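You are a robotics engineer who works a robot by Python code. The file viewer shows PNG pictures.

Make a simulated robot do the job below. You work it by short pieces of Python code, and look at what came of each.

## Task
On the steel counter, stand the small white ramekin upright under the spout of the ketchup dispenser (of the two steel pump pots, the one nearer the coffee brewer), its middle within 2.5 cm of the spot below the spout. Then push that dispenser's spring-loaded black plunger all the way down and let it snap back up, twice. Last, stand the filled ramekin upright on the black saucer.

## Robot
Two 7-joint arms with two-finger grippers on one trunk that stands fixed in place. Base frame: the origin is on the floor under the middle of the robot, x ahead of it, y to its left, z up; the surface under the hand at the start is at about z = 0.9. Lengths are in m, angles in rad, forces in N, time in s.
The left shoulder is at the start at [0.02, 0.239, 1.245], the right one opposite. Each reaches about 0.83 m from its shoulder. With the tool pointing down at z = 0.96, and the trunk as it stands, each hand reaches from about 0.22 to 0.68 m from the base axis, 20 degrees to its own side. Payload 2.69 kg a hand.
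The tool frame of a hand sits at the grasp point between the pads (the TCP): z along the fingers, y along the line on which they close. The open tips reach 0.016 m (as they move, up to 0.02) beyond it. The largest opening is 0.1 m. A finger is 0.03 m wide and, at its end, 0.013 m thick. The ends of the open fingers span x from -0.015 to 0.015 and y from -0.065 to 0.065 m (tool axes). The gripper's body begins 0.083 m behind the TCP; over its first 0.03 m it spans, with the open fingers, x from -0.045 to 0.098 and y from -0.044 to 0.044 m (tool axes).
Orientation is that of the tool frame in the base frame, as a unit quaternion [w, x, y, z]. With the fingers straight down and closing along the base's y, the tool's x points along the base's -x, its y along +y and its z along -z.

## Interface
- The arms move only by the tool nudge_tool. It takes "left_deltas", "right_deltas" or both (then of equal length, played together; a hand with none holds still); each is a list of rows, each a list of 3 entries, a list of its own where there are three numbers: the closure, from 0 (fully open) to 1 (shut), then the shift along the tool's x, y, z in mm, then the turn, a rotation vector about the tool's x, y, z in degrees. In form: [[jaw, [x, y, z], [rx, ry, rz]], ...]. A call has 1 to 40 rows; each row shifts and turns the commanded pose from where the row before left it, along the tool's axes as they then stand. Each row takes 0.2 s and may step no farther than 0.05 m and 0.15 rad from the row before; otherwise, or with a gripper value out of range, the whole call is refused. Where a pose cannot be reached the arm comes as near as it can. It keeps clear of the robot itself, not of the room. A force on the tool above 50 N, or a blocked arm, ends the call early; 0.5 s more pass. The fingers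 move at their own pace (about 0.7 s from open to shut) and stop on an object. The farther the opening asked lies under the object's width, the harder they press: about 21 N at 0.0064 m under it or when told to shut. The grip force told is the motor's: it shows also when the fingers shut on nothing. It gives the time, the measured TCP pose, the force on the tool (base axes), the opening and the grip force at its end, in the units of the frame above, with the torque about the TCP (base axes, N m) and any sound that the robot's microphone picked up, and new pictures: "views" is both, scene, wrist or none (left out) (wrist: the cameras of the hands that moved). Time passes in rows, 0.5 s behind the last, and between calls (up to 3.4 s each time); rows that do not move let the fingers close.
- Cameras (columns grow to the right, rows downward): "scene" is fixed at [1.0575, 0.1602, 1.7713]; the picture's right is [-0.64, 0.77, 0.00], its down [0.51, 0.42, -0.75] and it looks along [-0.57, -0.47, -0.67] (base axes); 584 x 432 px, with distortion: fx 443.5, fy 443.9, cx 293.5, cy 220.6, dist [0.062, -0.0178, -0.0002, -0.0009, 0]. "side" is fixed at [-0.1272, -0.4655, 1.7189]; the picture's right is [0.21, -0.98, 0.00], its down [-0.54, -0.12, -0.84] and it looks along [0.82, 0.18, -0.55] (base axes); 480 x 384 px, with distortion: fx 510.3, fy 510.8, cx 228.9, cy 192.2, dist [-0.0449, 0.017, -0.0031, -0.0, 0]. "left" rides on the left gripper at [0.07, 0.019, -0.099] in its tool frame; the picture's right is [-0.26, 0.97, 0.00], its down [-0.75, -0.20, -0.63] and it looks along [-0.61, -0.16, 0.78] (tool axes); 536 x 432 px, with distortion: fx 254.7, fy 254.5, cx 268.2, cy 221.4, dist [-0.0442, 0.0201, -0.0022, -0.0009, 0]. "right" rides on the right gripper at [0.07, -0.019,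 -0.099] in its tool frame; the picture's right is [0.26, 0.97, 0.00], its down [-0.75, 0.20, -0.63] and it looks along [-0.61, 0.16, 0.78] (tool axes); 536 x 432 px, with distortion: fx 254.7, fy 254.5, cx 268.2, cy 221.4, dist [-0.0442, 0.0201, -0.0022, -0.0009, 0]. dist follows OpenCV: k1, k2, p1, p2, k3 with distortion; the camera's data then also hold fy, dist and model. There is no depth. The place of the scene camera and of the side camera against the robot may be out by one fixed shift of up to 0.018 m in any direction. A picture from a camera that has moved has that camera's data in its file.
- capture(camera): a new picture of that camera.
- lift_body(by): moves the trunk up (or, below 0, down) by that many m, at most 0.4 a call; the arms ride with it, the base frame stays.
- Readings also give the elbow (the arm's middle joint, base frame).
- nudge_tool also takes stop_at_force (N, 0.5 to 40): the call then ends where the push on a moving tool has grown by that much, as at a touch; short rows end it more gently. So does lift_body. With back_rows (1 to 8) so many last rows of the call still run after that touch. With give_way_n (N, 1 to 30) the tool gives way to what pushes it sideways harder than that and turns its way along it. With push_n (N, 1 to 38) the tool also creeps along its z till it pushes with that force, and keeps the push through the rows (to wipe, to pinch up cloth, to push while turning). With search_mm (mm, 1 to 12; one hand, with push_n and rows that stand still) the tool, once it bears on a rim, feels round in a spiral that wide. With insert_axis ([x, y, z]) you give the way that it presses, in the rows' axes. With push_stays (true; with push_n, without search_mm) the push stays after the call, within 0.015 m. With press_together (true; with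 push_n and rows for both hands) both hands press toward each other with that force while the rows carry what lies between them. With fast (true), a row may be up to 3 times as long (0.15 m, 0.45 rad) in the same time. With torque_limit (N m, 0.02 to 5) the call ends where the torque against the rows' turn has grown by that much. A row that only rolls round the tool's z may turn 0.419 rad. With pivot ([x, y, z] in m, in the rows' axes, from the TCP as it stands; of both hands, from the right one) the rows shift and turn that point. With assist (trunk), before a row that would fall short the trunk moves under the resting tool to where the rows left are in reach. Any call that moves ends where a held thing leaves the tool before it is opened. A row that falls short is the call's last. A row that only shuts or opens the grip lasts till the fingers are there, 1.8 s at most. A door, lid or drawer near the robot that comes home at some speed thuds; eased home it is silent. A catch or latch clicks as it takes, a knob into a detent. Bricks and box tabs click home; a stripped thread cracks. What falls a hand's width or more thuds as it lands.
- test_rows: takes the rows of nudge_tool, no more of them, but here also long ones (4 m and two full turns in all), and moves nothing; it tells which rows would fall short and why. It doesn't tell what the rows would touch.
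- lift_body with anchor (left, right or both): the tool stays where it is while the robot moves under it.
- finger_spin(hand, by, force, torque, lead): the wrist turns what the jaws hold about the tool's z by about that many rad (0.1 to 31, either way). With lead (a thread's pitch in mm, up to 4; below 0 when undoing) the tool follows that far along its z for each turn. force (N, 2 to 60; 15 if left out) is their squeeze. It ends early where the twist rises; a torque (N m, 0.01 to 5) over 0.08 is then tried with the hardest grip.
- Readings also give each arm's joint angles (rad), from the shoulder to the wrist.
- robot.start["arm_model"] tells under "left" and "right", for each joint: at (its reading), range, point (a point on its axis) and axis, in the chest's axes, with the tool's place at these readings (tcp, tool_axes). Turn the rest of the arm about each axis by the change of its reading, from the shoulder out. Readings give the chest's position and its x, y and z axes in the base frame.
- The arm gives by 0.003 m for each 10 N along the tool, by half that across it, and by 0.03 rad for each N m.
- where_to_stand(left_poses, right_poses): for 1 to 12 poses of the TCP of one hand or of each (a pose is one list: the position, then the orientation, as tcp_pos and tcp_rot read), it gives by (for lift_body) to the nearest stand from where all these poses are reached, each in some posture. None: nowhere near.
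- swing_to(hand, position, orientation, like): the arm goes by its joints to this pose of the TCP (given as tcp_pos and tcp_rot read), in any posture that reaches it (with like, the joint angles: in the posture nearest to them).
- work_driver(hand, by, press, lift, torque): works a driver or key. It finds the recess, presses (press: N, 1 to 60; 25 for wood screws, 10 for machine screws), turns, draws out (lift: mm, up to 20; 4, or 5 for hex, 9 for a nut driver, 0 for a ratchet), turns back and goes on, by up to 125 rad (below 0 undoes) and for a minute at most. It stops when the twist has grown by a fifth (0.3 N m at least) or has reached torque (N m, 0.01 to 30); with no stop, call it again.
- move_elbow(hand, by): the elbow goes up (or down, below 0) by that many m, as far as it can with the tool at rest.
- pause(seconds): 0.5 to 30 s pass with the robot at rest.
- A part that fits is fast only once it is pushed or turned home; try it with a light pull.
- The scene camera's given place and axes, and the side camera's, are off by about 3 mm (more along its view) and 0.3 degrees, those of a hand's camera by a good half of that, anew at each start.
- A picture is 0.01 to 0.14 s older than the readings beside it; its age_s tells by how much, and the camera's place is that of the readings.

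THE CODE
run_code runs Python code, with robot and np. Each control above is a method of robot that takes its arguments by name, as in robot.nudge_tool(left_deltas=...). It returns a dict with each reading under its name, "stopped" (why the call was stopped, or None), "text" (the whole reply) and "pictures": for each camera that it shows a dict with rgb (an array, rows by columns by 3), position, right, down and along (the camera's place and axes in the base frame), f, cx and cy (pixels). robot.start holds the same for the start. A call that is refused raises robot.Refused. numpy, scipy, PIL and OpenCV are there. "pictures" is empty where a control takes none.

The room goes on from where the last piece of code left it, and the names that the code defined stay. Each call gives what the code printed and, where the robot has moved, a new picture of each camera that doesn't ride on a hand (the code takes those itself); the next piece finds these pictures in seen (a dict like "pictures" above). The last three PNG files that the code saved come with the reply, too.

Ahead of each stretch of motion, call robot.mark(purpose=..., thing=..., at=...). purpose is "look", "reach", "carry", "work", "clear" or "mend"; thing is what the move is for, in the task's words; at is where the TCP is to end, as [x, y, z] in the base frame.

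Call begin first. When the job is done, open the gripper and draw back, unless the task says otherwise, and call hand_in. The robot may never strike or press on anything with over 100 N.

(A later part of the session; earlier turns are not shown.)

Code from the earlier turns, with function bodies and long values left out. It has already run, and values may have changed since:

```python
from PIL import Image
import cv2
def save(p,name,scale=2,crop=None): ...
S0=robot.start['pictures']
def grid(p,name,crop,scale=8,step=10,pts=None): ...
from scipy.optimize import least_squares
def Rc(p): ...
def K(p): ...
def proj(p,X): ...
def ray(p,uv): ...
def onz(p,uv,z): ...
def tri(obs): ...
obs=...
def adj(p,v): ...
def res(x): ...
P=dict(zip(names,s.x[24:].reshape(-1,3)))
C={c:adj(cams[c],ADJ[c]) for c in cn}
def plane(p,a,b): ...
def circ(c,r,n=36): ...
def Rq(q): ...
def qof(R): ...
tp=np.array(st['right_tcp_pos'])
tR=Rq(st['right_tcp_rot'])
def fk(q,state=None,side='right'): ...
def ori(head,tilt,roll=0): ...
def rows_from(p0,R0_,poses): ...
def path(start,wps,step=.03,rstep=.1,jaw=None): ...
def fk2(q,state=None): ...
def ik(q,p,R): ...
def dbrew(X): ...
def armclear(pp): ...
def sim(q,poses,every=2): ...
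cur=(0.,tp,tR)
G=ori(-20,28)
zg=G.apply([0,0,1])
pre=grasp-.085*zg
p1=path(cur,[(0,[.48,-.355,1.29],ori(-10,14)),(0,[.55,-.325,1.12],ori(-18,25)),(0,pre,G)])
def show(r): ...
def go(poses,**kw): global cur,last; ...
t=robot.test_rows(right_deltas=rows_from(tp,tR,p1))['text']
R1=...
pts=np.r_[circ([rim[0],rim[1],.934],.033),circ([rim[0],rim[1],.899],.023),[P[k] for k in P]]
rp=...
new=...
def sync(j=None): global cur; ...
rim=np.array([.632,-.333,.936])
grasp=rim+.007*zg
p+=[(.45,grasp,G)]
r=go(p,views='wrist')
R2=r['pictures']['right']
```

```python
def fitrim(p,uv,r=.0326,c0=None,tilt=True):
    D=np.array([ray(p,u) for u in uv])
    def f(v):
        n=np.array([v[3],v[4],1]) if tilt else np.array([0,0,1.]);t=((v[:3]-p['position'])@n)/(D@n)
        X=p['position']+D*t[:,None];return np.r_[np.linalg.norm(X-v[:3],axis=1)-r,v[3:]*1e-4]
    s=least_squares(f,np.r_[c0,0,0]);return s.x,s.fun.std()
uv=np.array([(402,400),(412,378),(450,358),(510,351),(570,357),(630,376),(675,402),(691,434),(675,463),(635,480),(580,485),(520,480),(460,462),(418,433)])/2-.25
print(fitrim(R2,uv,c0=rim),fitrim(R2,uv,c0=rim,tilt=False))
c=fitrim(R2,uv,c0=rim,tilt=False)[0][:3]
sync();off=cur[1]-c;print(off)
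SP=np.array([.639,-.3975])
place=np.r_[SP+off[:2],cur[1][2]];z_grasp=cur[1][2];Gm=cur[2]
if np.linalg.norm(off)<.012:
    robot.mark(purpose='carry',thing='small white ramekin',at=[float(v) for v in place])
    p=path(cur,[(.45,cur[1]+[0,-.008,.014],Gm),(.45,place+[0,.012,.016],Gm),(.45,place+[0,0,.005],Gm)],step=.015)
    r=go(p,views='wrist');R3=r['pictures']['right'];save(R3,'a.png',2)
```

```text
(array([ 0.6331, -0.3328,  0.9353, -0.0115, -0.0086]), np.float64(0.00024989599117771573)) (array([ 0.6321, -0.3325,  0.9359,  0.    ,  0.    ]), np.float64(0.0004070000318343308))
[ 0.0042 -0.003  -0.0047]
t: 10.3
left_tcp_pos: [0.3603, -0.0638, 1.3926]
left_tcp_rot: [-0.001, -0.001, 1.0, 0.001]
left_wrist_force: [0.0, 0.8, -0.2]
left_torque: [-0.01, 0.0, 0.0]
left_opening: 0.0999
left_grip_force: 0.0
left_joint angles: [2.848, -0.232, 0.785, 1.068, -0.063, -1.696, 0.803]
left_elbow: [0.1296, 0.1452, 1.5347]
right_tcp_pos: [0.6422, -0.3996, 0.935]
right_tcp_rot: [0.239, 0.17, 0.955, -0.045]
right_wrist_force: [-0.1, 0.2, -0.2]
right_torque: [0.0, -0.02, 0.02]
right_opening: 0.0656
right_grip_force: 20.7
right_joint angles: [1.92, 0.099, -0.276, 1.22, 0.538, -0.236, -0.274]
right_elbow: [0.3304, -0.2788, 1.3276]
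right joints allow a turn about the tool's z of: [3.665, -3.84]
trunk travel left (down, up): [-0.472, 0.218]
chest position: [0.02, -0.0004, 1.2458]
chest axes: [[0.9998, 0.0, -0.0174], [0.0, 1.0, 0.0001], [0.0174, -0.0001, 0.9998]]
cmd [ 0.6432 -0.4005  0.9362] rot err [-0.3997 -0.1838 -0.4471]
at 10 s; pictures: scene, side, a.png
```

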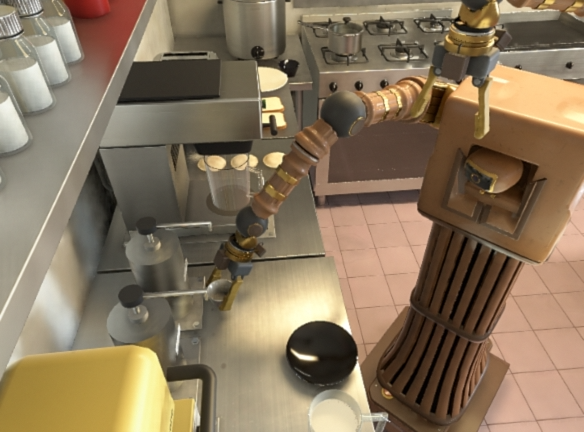

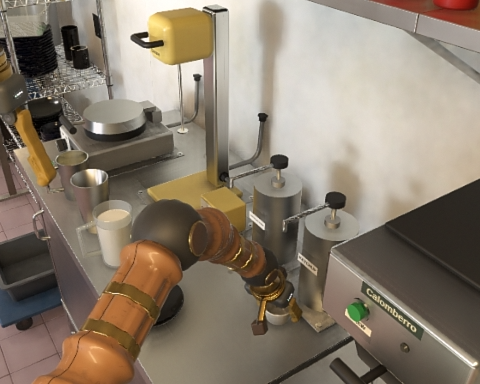

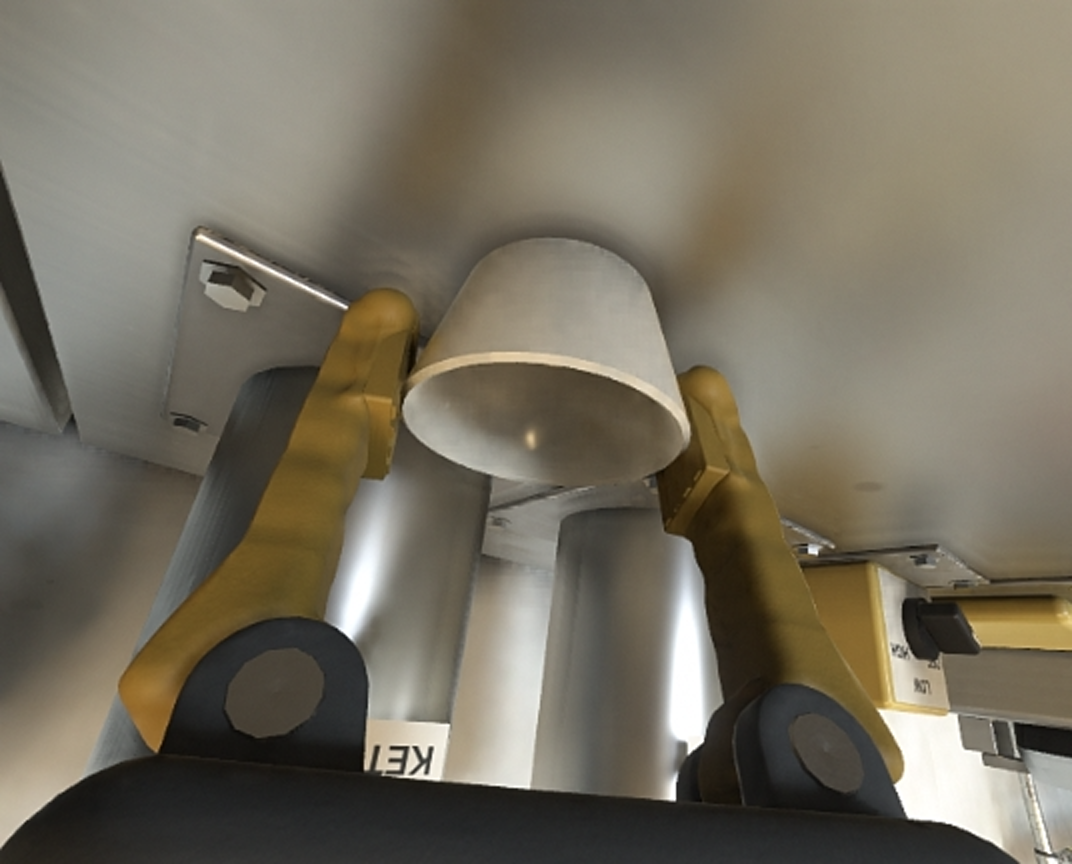

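```python
sync()
r=go([(.45,(cur[1]+place)/2,cur[2]),(.45,place-[0,0,.0005],cur[2])])
sync()
PR=ori(-22,45);hd=np.array([np.cos(np.radians(-22)),np.sin(np.radians(-22)),0])
KN=np.array([.727,-.4865,1.162])
hover=KN-.005*hd+[0,0,.04]
back=cur[1]-.08*zg
pa=[(.08,cur[1],cur[2])]
pb=path((.08,cur[1],cur[2]),[(.08,back,G),(1,[.567,-.38,1.12],ori(-20,35)),(1,[.615,-.425,1.23],ori(-22,43)),(1,hover,PR)],step=.032)
t=robot.test_rows(right_deltas=rows_from(cur[1],cur[2],pa+pb))['text'];print(t)
for j,p_,R_ in pb: print(round(j,2),p_)
if t=='every row is in reach' and not r['stopped']:
    robot.mark(purpose='clear',thing='small white ramekin',at=[float(v) for v in cur[1]])
    r=go(pa)
    robot.mark(purpose='reach',thing="ketchup dispenser's black plunger",at=[float(v) for v in hover])
    r=go(pb,views='wrist');R4=r['pictures']['right'];save(R4,'a.png',2)
```

```text
t: 11.0
left_tcp_pos: [0.3602, -0.0639, 1.3925]
left_tcp_rot: [-0.001, -0.001, 1.0, 0.001]
left_wrist_force: [0.7, -0.4, -0.6]
left_torque: [-0.02, 0.0, -0.01]
left_opening: 0.0999
left_grip_force: 0.0
left_joint angles: [2.848, -0.232, 0.785, 1.068, -0.063, -1.696, 0.803]
left_elbow: [0.1296, 0.1452, 1.5347]
right_tcp_pos: [0.6448, -0.3998, 0.9317]
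right_tcp_rot: [0.239, 0.169, 0.955, -0.045]
right_wrist_force: [0.0, -0.2, -1.4]
right_torque: [0.01, 0.03, 0.03]
right_opening: 0.0656
right_grip_force: 21.1
right_joint angles: [1.908, 0.103, -0.276, 1.208, 0.538, -0.236, -0.274]
right_elbow: [0.3333, -0.2792, 1.3224]
right joints allow a turn about the tool's z of: [3.491, -3.84]
trunk travel left (down, up): [-0.472, 0.218]
chest position: [0.02, -0.0005, 1.2458]
chest axes: [[0.9998, 0.0, -0.0173], [0.0, 1.0, 0.0002], [0.0173, -0.0002, 0.9998]]
cmd [ 0.6432 -0.4005  0.9307] rot err [-0.0274  0.0052  0.1094]
every row is in reach
0.08 [ 0.6404 -0.3981  0.9407]
0.08 [ 0.6316 -0.3948  0.9587]
0.08 [ 0.6181 -0.3899  0.9858]
0.17 [ 0.6039 -0.3851  1.0129]
0.39 [ 0.5899 -0.3808  1.0403]
0.62 [ 0.5777 -0.3781  1.0685]
0.84 [ 0.5694 -0.3779  1.0981]
1.0 [ 0.567  -0.3815  1.1296]
1.0 [ 0.5714 -0.3891  1.162 ]
1.0 [ 0.5819 -0.3998  1.1921]
1.0 [ 0.5975 -0.4126  1.2163]
1.0 [ 0.6174 -0.4266  1.2311]
1.0 [ 0.6407 -0.4409  1.2345]
1.0 [ 0.6665 -0.4554  1.2287]
1.0 [ 0.694  -0.47    1.2169]
1.0 [ 0.7129 -0.4797  1.2071]
1.0 [ 0.7224 -0.4846  1.202 ]
t: 11.8
left_tcp_pos: [0.3603, -0.0637, 1.3925]
left_tcp_rot: [-0.001, -0.001, 1.0, 0.001]
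left_wrist_force: [-0.2, -0.2, 1.1]
left_mean force: [0.23, -0.23, 0.25]
left_torque: [-0.03, 0.01, -0.01]
left_opening: 0.0999
left_grip_force: 0.0
left_joint angles: [2.848, -0.232, 0.785, 1.068, -0.063, -1.696, 0.803]
left_elbow: [0.1296, 0.1452, 1.5347]
right_tcp_pos: [0.6446, -0.3998, 0.9322]
right_tcp_rot: [0.239, 0.17, 0.955, -0.042]
right_wrist_force: [0.1, -1.0, -0.2]
right_mean force: [0.19, -0.28, -0.09]
right_torque: [-0.01, 0.01, -0.01]
right_opening: 0.0916
right_grip_force: 0.1
right_joint angles: [1.913, 0.113, -0.264, 1.213, 0.538, -0.23, -0.286]
right_elbow: [0.3321, -0.2823, 1.3267]
right joints allow a turn about the tool's z of: [3.491, -3.84]
trunk travel left (down, up): [-0.472, 0.218]
chest position: [0.0201, -0.0003, 1.2458]
chest axes: [[0.9998, 0.0, -0.0174], [0.0, 1.0, 0.0], [0.0174, 0.0, 0.9998]]
cmd [ 0.6448 -0.3998  0.9317] rot err [ 0.3558 -0.0633 -0.0273]
t: 16.7
left_tcp_pos: [0.3591, -0.0647, 1.3921]
left_tcp_rot: [-0.001, -0.001, 1.0, 0.002]
left_wrist_force: [0.3, -0.5, 0.5]
left_torque: [-0.01, 0.01, -0.01]
left_opening: 0.0999
left_grip_force: 0.0
left_joint angles: [2.848, -0.234, 0.785, 1.065, -0.063, -1.7, 0.803]
left_elbow: [0.1296, 0.1452, 1.5347]
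right_tcp_pos: [0.7209, -0.4846, 1.2023]
right_tcp_rot: [0.372, 0.175, 0.909, -0.07]
right_wrist_force: [0.9, -0.7, 0.2]
right_torque: [0.0, -0.03, 0.02]
right_opening: 0.0
right_grip_force: 19.9
right_joint angles: [2.161, 0.152, -0.496, 0.864, 0.496, -0.553, -0.206]
right_elbow: [0.2988, -0.3013, 1.3999]
right joints allow a turn about the tool's z of: [3.316, -3.316]
trunk travel left (down, up): [-0.472, 0.218]
chest position: [0.02, -0.0004, 1.2459]
chest axes: [[0.9998, 0.0, -0.0173], [0.0, 1.0, 0.0001], [0.0173, -0.0001, 0.9998]]
cmd [ 0.7224 -0.4846  1.202 ] rot err [0.3498 0.4195 0.2752]
at 17 s; pictures: scene, side, a.png
```

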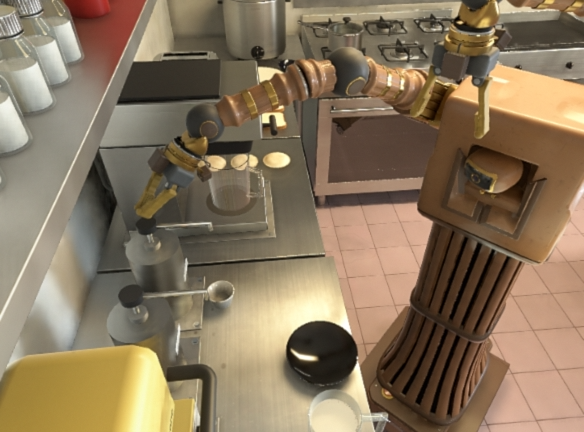

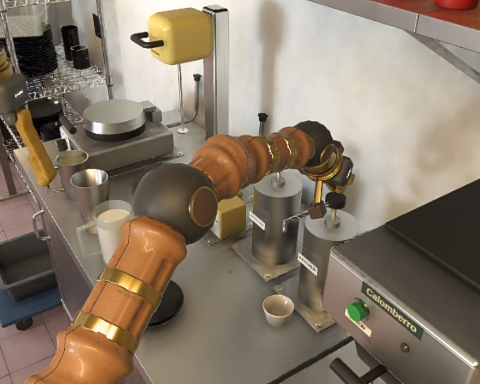

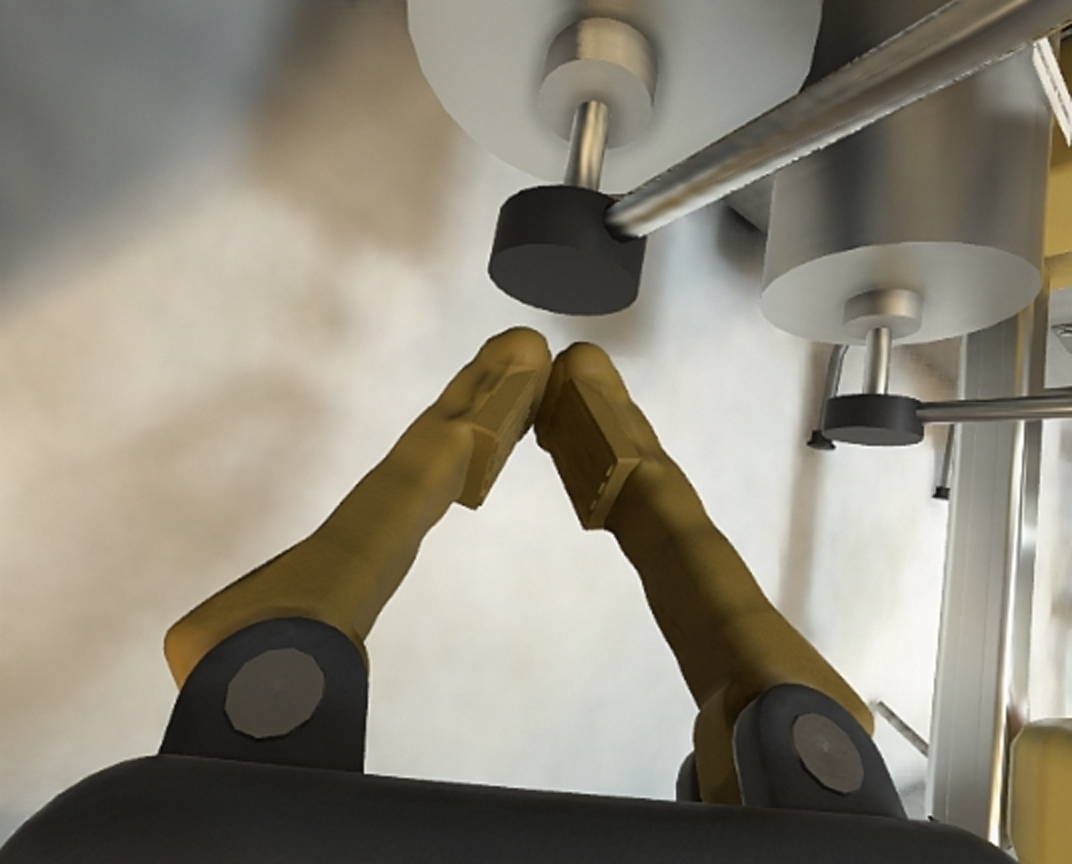

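```python
uv=np.array([(488,268),(500,251),(540,243),(590,250),(625,268),(638,293),(620,311),(580,316),(535,308),(500,290)])/2-.25
print(fitrim(R4,uv,r=.02,c0=KN,tilt=False))
print(tri([(R4,np.array((563,283))/2-.25)]+[(C[c],u) for c,u in obs['knob'].items()]))
print(tri([(R4,np.array((563,283))/2-.25),(C['sc'],obs['knob']['sc'])]))
kn=fitrim(R4,uv,r=.02,c0=KN,tilt=False)[0][:3]
def zon(p,u,xy):
    d=ray(p,np.array(u)/2-.25);t=((xy-p['position'][:2])@d[:2])/(d[:2]@d[:2]);return p['position']+t*d
v=(R4['position']-kn)[:2];v/=np.linalg.norm(v)
print('knob bottom',zon(R4,(570,186),kn[:2]+.02*v),'collar top',zon(R4,(595,100),kn[:2]+.005*v))
pts=np.r_[circ([SP[0],SP[1],.935],.0326),circ(kn,.02),[cur[1]]]
grid(seen['scene'],'a.png',(110,170,260,320),7,pts=proj(C['sc'],pts))
grid(seen['side'],'b.png',(240,170,370,340),6,pts=proj(C['sd'],pts))
```

```text
(array([ 0.7272, -0.4855,  1.1648,  0.    ,  0.    ]), np.float64(0.00023703167514122338))
(array([ 0.7261, -0.487 ,  1.1624]), [array([-2.6, -4.8]), array([ 0.1, -0.1]), array([-0.3, -0.9]), array([0.3, 0.4])])
(array([ 0.7272, -0.4853,  1.1642]), [array([ 0.3, -0.2]), array([-0.1, -0.1])])
knob bottom [ 0.7071 -0.4833  1.1506] collar top [ 0.7222 -0.4847  1.1144]
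at 17 s; pictures: a.png, b.png
```

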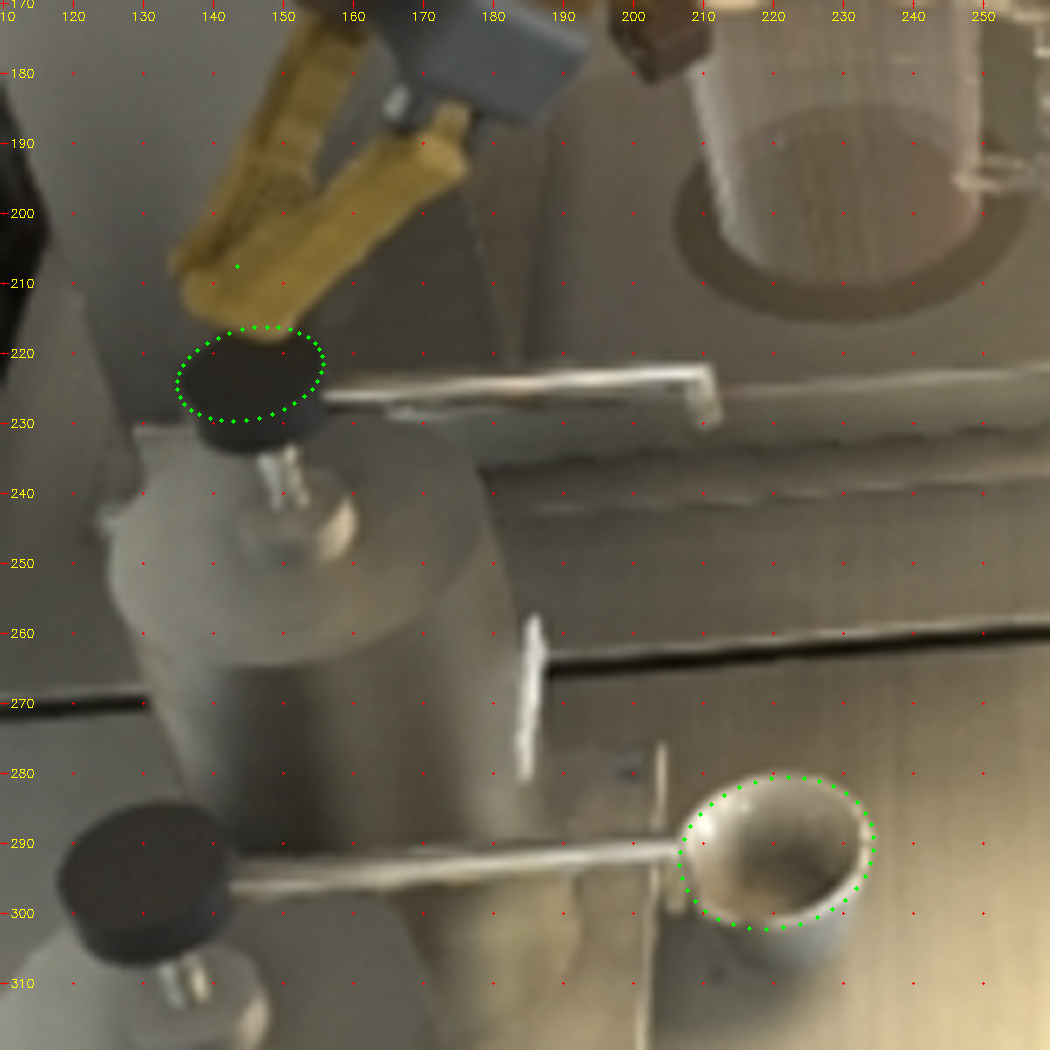

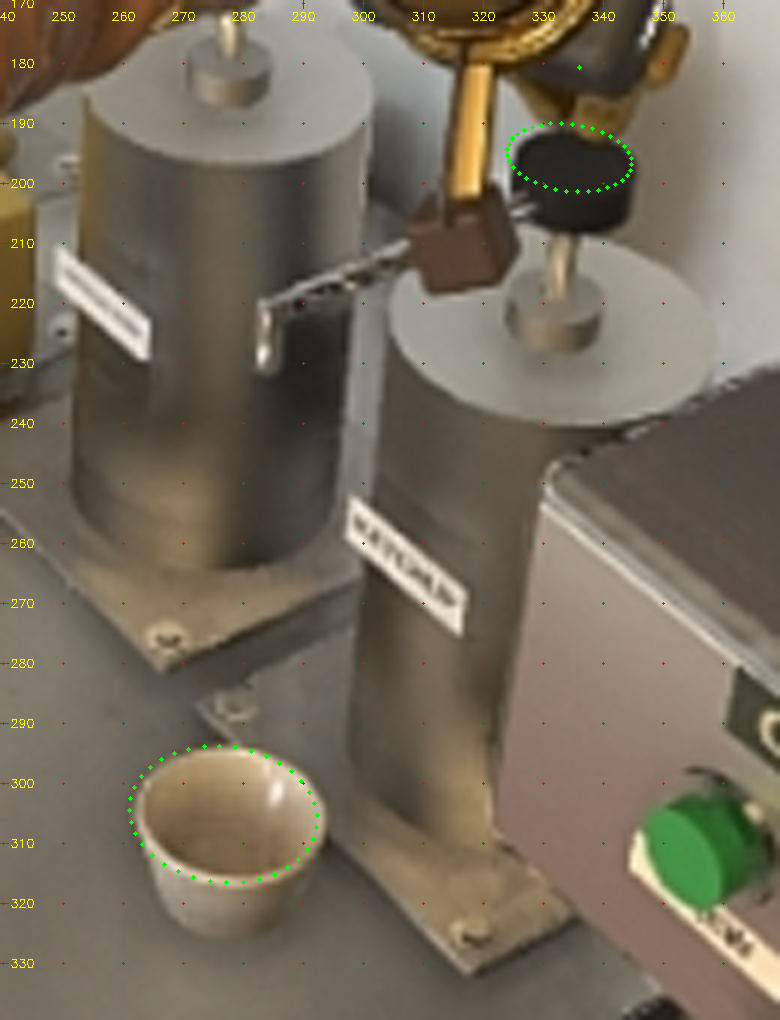

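```python
sync(1.)
KN=np.array([.727,-.4855,1.1645]);pxy=(KN-.002*hd)[:2]
robot.mark(purpose='work',thing="ketchup dispenser's black plunger",at=[float(pxy[0]),float(pxy[1]),1.153])
zs=np.linspace(cur[1][2],1.165,9)[1:]
p=[(1,np.r_[cur[1][:2]+(pxy-cur[1][:2])*min(1,(i+1)/2),z],PR) for i,z in enumerate(zs)]
r=go(p,stop_at_force=32,views='wrist');R5=r['pictures']['right'];save(R5,'a.png',2)
f1=r['right_wrist_force'][2]
if not r['stopped'] and 1.5<f1<28:
    p=[(1,np.r_[pxy,z],PR) for z in np.arange(1.1635,1.1405,-.0015)]
    r=go(p,stop_at_force=14,views='wrist');R6=r['pictures']['right'];save(R6,'b.png',2)
```

```text
t: 18.6
left_tcp_pos: [0.359, -0.0635, 1.3944]
left_tcp_rot: [0.0, -0.001, 1.0, 0.001]
left_wrist_force: [-1.0, 0.4, -0.7]
left_torque: [0.03, 0.0, -0.01]
left_opening: 0.0999
left_grip_force: 0.0
left_joint angles: [2.848, -0.234, 0.785, 1.065, -0.063, -1.698, 0.803]
left_elbow: [0.1296, 0.1452, 1.5347]
right_tcp_pos: [0.7247, -0.4867, 1.174]
right_tcp_rot: [0.382, 0.176, 0.904, -0.073]
right_wrist_force: [-4.2, -0.8, 8.7]
right_torque: [-0.02, 0.05, -0.02]
right_opening: 0.0
right_grip_force: 15.9
right_joint angles: [2.117, 0.162, -0.464, 0.883, 0.503, -0.466, -0.218]
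right_elbow: [0.3065, -0.3024, 1.3879]
right joints allow a turn about the tool's z of: [3.316, -3.316]
trunk travel left (down, up): [-0.472, 0.218]
chest position: [0.0217, 0.0005, 1.2447]
chest axes: [[0.9999, 0.0, -0.0158], [0.0, 1.0, -0.0005], [0.0158, 0.0005, 0.9999]]
cmd [ 0.7251 -0.4848  1.165 ] rot err [-0.1628 -0.783   0.0248]
t: 22.0
left_tcp_pos: [0.3585, -0.0626, 1.393]
left_tcp_rot: [0.0, -0.001, 1.0, 0.001]
left_wrist_force: [-1.1, -0.4, -0.5]
left_torque: [-0.01, -0.01, 0.01]
left_opening: 0.0999
left_grip_force: 0.0
left_joint angles: [2.848, -0.232, 0.785, 1.07, -0.063, -1.695, 0.803]
left_elbow: [0.1296, 0.1452, 1.5347]
right_tcp_pos: [0.7291, -0.4858, 1.1762]
right_tcp_rot: [0.394, 0.172, 0.899, -0.078]
right_wrist_force: [0.7, -0.2, 8.2]
right_torque: [-0.01, -0.02, 0.01]
right_opening: 0.0
right_grip_force: 15.6
right_joint angles: [2.122, 0.166, -0.449, 0.897, 0.497, -0.424, -0.234]
right_elbow: [0.3031, -0.3067, 1.3882]
right joints allow a turn about the tool's z of: [3.316, -3.316]
trunk travel left (down, up): [-0.472, 0.218]
chest position: [0.0219, 0.0006, 1.2445]
chest axes: [[0.9999, 0.0, -0.0161], [0.0, 1.0, -0.0005], [0.0161, 0.0005, 0.9999]]
stopped in row 12 (right hand): the force on the tool changed by as much as was asked; the commanded pose now lies on the row's line, as far along as the tool got
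cmd [ 0.7291 -0.4858  1.1762] rot err [0. 0. 0.]
at 22 s; pictures: scene, side, a.png, b.png
```

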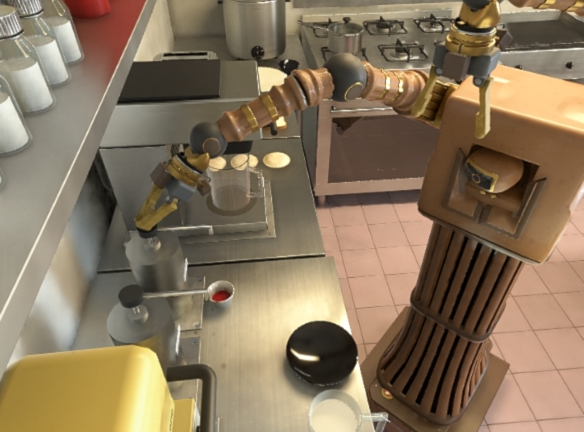

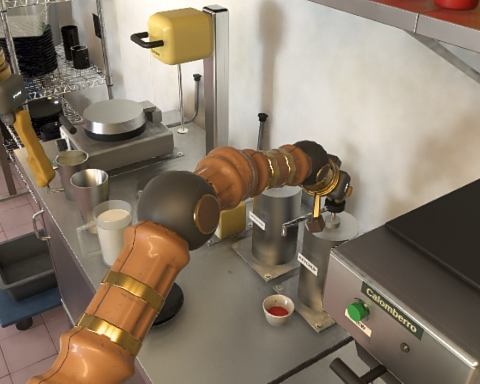

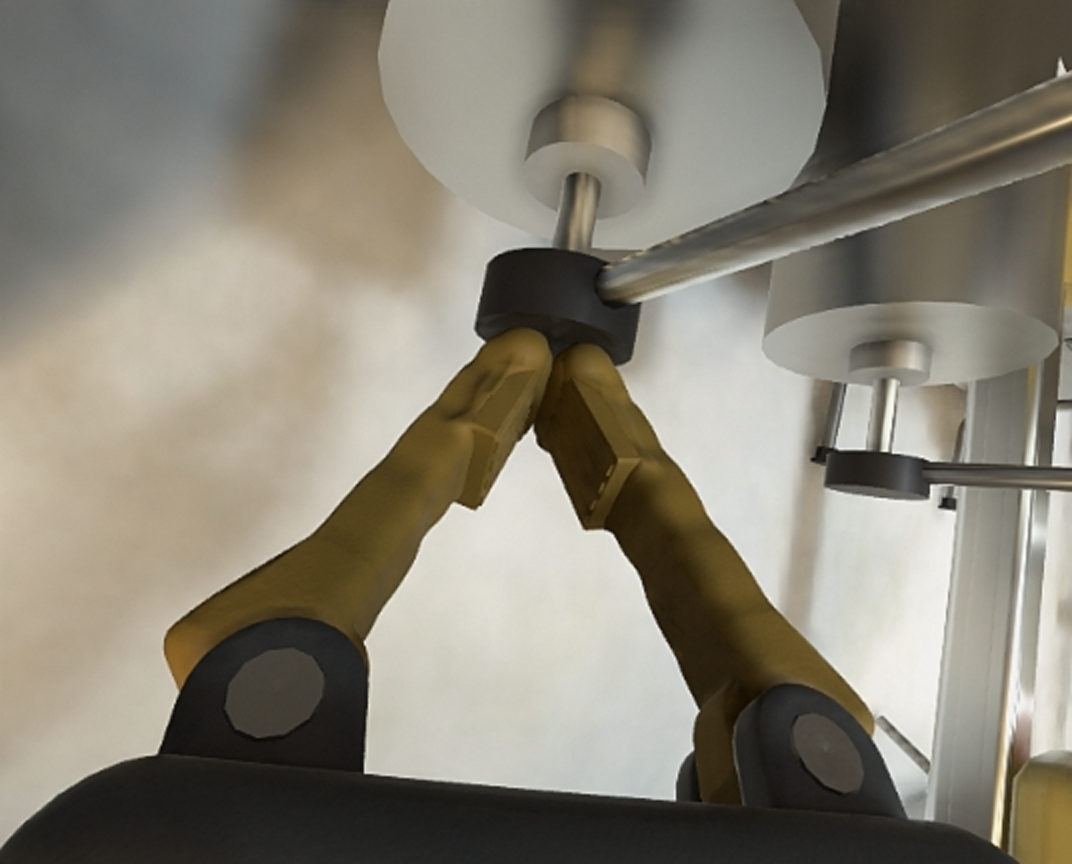

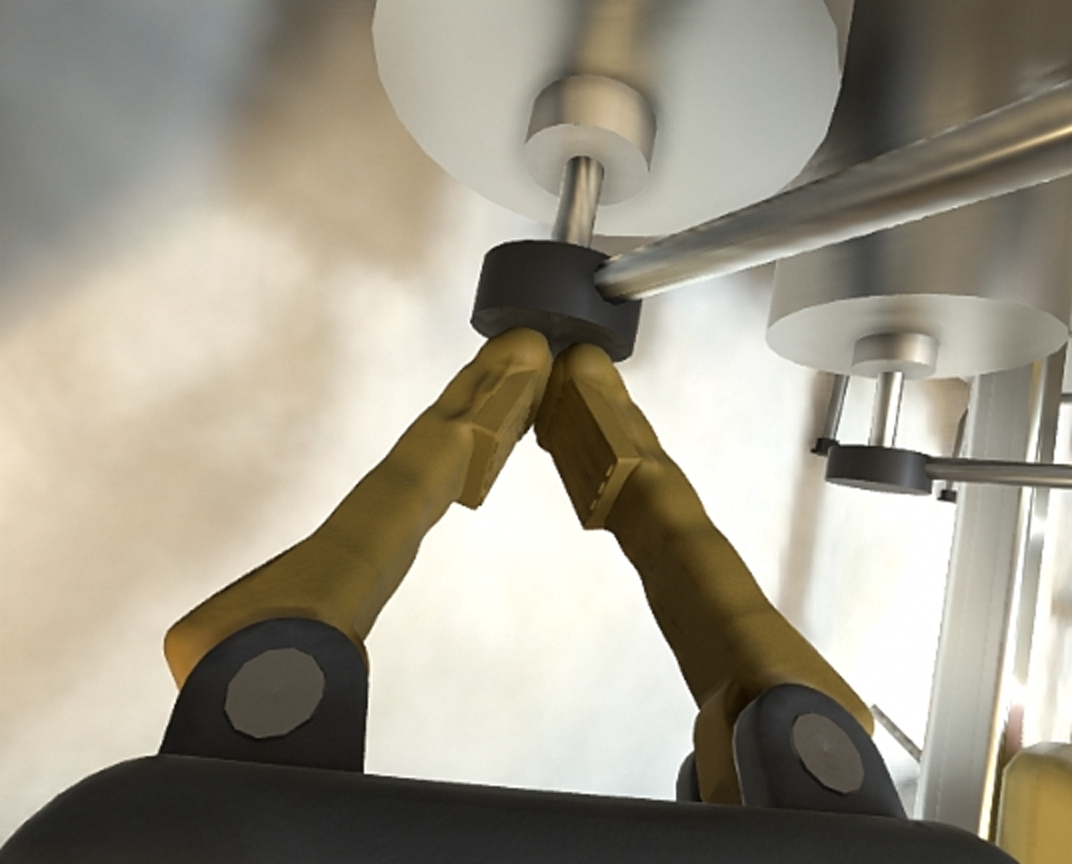

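```python
for nm,p_,kb,ct in [('R4',R4,(570,186),(595,100)),('R5',R5,(560,249),(584,173)),('R6',R6,(558,240),(585,156))]:
    v=(p_['position']-kn)[:2];v/=np.linalg.norm(v)
    a=zon(p_,kb,kn[:2]+.02*v);b=zon(p_,ct,kn[:2]+.005*v);print(nm,a,b,a[2]-b[2])
def crop(p,c,s=6): return cv2.resize(np.ascontiguousarray(p['rgb'][c[1]:c[3],c[0]:c[2]]),None,fx=s,fy=s,interpolation=cv2.INTER_CUBIC)
Image.fromarray(np.hstack([crop(p_,(225,0,340,190),4) for p_ in (R4,R5,R6)])).save('a.png')
S1=dict(seen)
Image.fromarray(np.hstack([crop(p_,(250,180,360,335),6) for p_ in (S0['side'],S1['side'])])).save('b.png')
Image.fromarray(np.hstack([crop(p_,(120,200,245,320),5) for p_ in (S0['scene'],S1['scene'])])).save('c.png')
```

```text
R4 [ 0.7071 -0.4833  1.1506] [ 0.7222 -0.4847  1.1144] 0.03615471212177046
R5 [ 0.7073 -0.4827  1.139 ] [ 0.7224 -0.484   1.1104] 0.02859786286595689
R6 [ 0.7073 -0.4823  1.1396] [ 0.7224 -0.4838  1.1103] 0.02936364102569433
at 22 s; pictures: a.png, b.png, c.png
```

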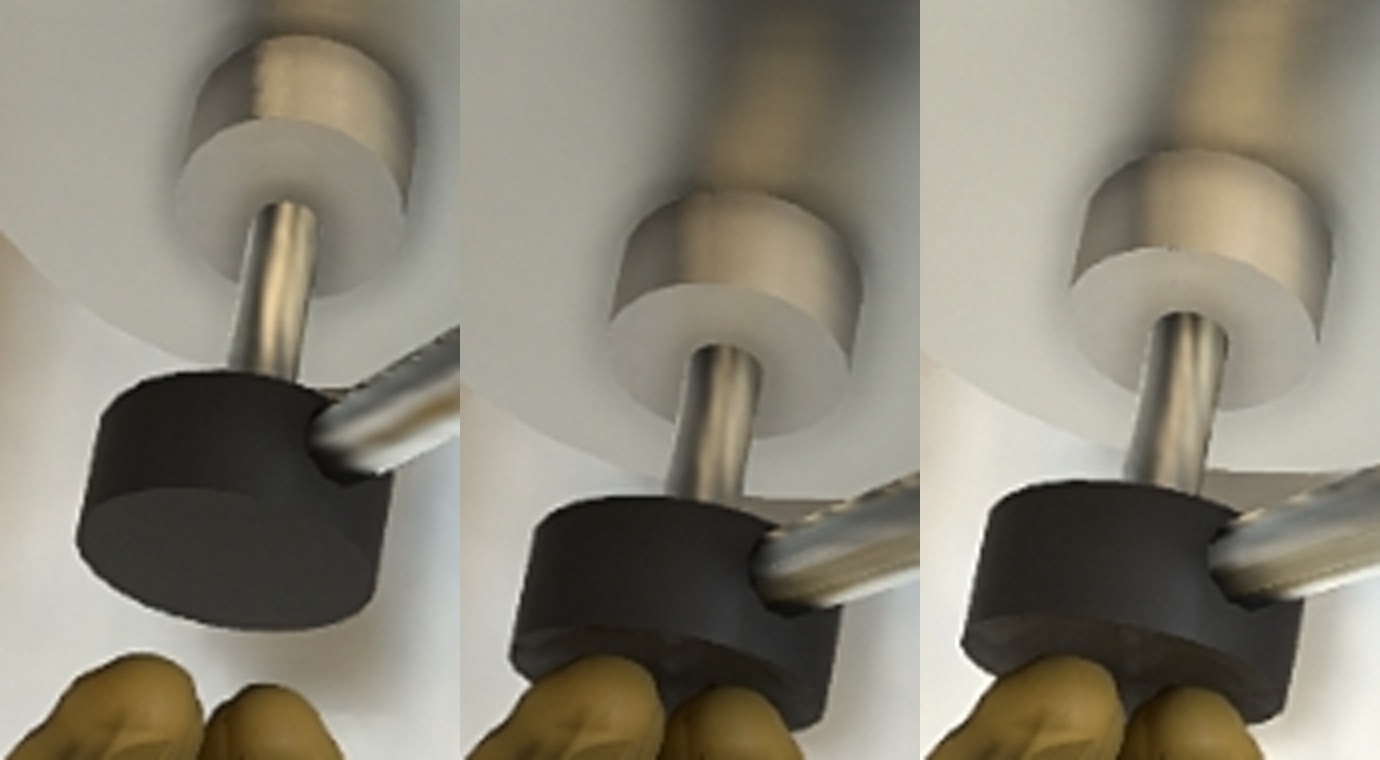

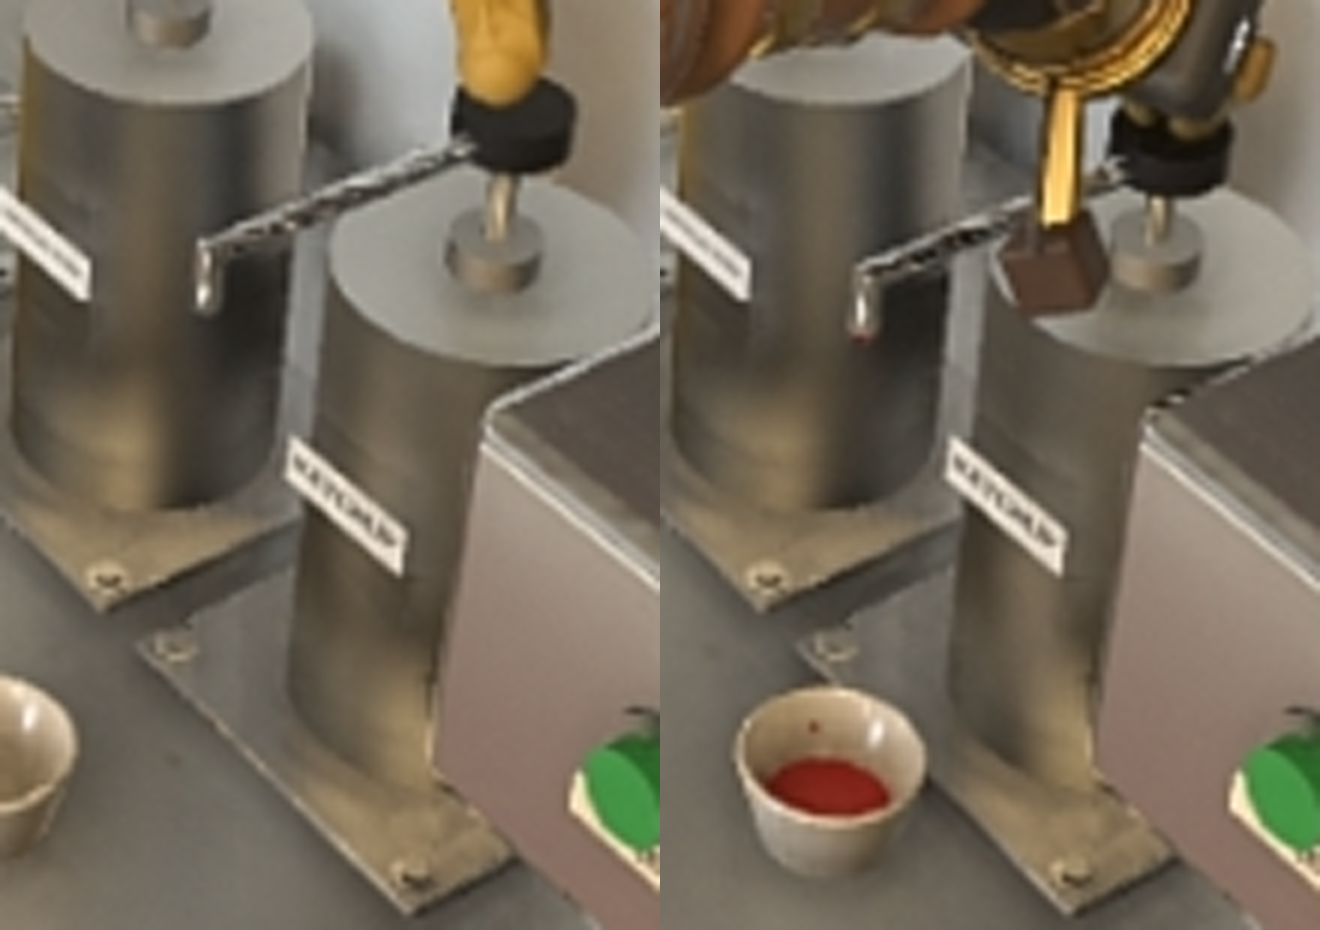

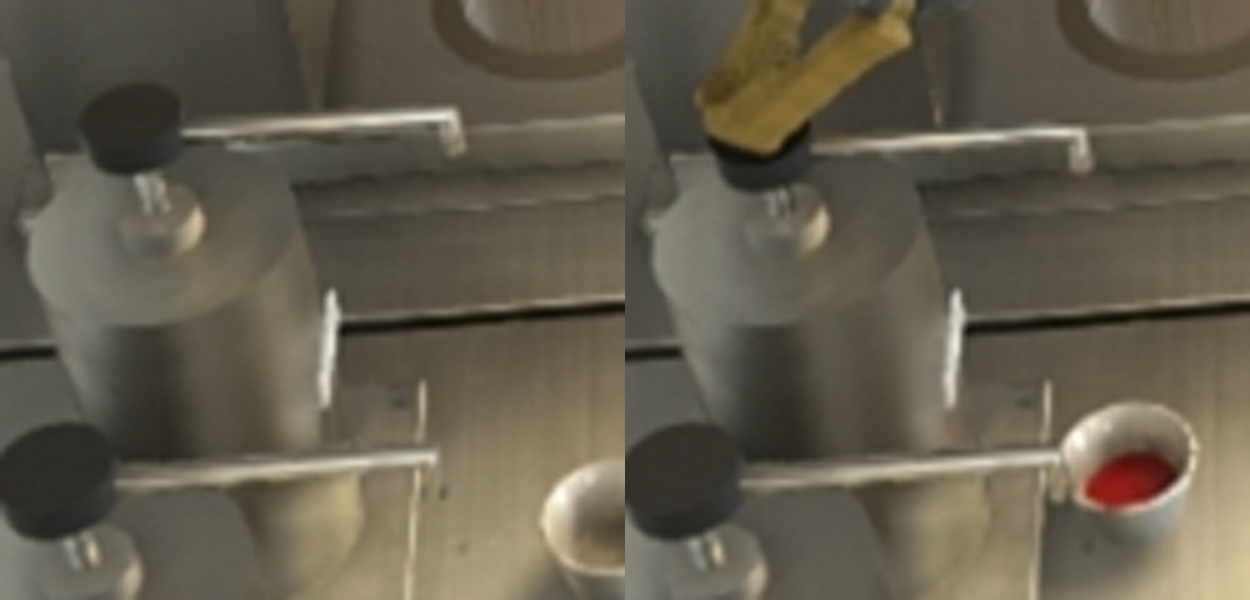

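```python
cur=(1.,np.r_[pxy,1.168],PR)
robot.mark(purpose='work',thing="ketchup dispenser's black plunger",at=[float(pxy[0]),float(pxy[1]),1.203])
r=go([(1,np.r_[pxy,1.203],PR)],views='both');R7=r['pictures']['right'];save(R7,'a.png',2);S2=r['pictures']
print(S2.keys())
Image.fromarray(np.hstack([crop(p_,(250,180,360,335),4) for p_ in (S0['side'],S1['side'],S2['side'])])).save('b.png')
```

```text
t: 23.5
left_tcp_pos: [0.3588, -0.0639, 1.3927]
left_tcp_rot: [-0.001, -0.001, 1.0, 0.001]
left_wrist_force: [0.2, 0.5, 0.1]
left_torque: [-0.02, 0.0, 0.0]
left_opening: 0.0999
left_grip_force: 0.1
left_joint angles: [2.85, -0.232, 0.785, 1.072, -0.063, -1.695, 0.803]
left_elbow: [0.1296, 0.1452, 1.5347]
right_tcp_pos: [0.7273, -0.4882, 1.2035]
right_tcp_rot: [0.392, 0.172, 0.901, -0.076]
right_wrist_force: [0.5, 0.7, -0.2]
right_torque: [0.0, 0.01, 0.01]
right_opening: 0.0
right_grip_force: 19.5
right_joint angles: [2.155, 0.159, -0.478, 0.866, 0.48, -0.501, -0.206]
right_elbow: [0.2986, -0.3043, 1.3993]
right joints allow a turn about the tool's z of: [3.316, -3.316]
trunk travel left (down, up): [-0.472, 0.218]
chest position: [0.0214, 0.0004, 1.2438]
chest axes: [[0.9998, 0.0, -0.0174], [0.0, 1.0, 0.0001], [0.0174, -0.0001, 0.9998]]
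cmd [ 0.7251 -0.4848  1.203 ] rot err [-0.8735 -1.8564  0.3343]
dict_keys(['scene', 'right'])
Traceback (most recent call last):
  File "code18", line 5, in <module>
    Image.fromarray(np.hstack([crop(p_,(250,180,360,335),4) for p_ in (S0['side'],S1['side'],S2['side'])])).save('b.png')
                                                                                             ~~^^^^^^^^
KeyError: 'side'
at 23 s; pictures: scene, side, a.png
```

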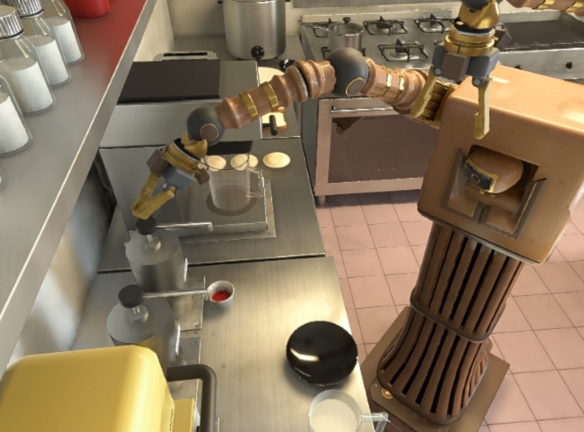

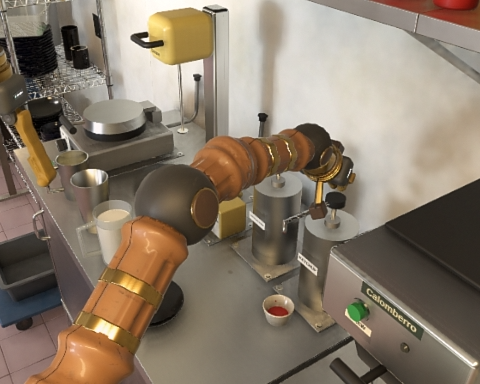

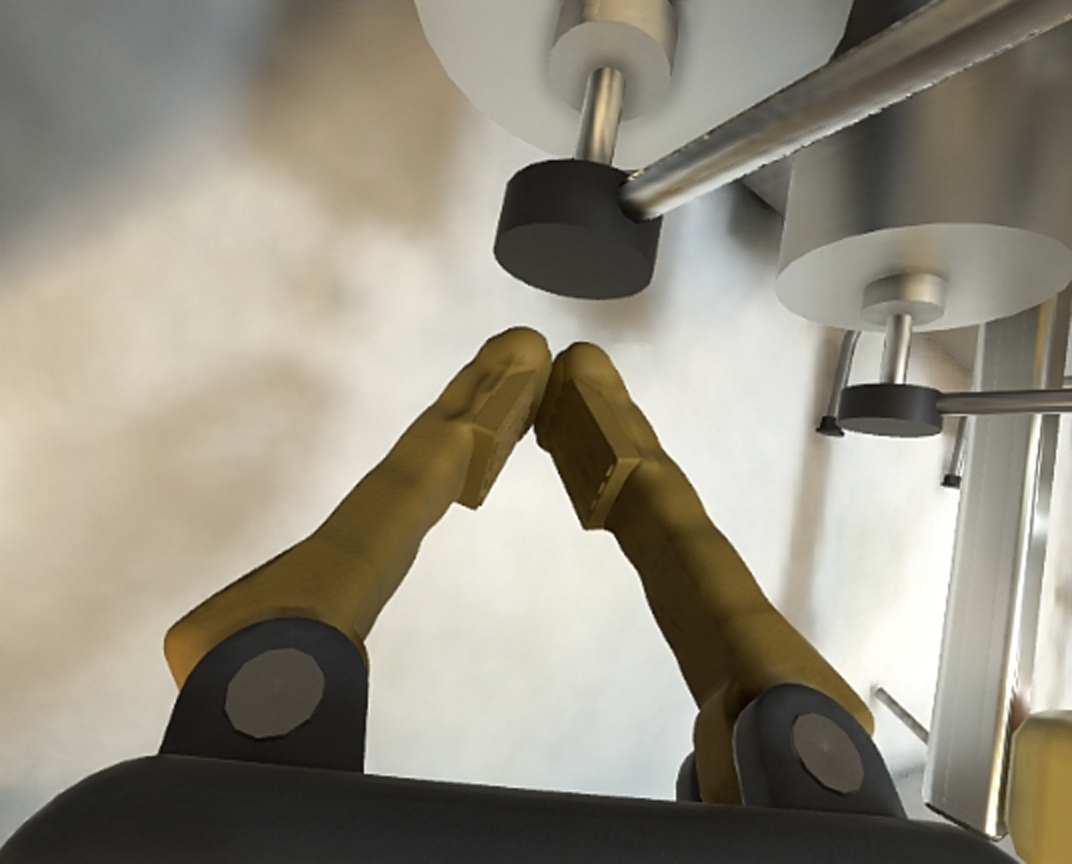

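```python
S2=dict(seen)
sync(1.)
robot.mark(purpose='work',thing="ketchup dispenser's black plunger",at=[float(pxy[0]),float(pxy[1]),1.149])
zs=np.r_[np.linspace(cur[1][2],1.158,11)[1:],1.154,1.151,1.149]
p=[(1,np.r_[cur[1][:2]+(pxy-cur[1][:2])*min(1,(i+1)/3),z],cur[2]) for i,z in enumerate(zs)]
r=go(p,stop_at_force=36,views='both');R8=r['pictures']['right'];save(R8,'a.png',2)
S3={'scene':r['pictures']['scene'],'side':robot.capture(camera='side')['pictures']['side']}
Image.fromarray(np.hstack([crop(p_,(260,180,350,335),4) for p_ in (S0['side'],S1['side'],S2['side'],S3['side'])])).save('b.png')
```

```text
t: 26.4
left_tcp_pos: [0.3551, -0.0617, 1.3942]
left_tcp_rot: [0.001, -0.001, 1.0, 0.001]
left_wrist_force: [0.2, 0.1, -0.1]
left_torque: [0.01, 0.0, 0.02]
left_opening: 0.0999
left_grip_force: 0.0
left_joint angles: [2.848, -0.232, 0.785, 1.072, -0.063, -1.693, 0.803]
left_elbow: [0.1296, 0.1452, 1.5347]
right_tcp_pos: [0.725, -0.484, 1.1706]
right_tcp_rot: [0.404, 0.171, 0.895, -0.08]
right_wrist_force: [-8.8, -3.2, 23.7]
right_torque: [-0.05, 0.09, -0.06]
right_opening: 0.0
right_grip_force: 15.8
right_joint angles: [2.133, 0.166, -0.422, 0.946, 0.487, -0.363, -0.243]
right_elbow: [0.3019, -0.3021, 1.389]
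right joints allow a turn about the tool's z of: [3.491, -3.491]
trunk travel left (down, up): [-0.472, 0.218]
chest position: [0.0176, 0.0009, 1.2457]
chest axes: [[0.9999, 0.0, -0.0139], [0.0, 1.0, -0.001], [0.0139, 0.001, 0.9999]]
cmd [ 0.7251 -0.4848  1.149 ] rot err [-0.7464 -1.4205 -0.0902]
at 26 s; pictures: scene, side, a.png, b.png
```

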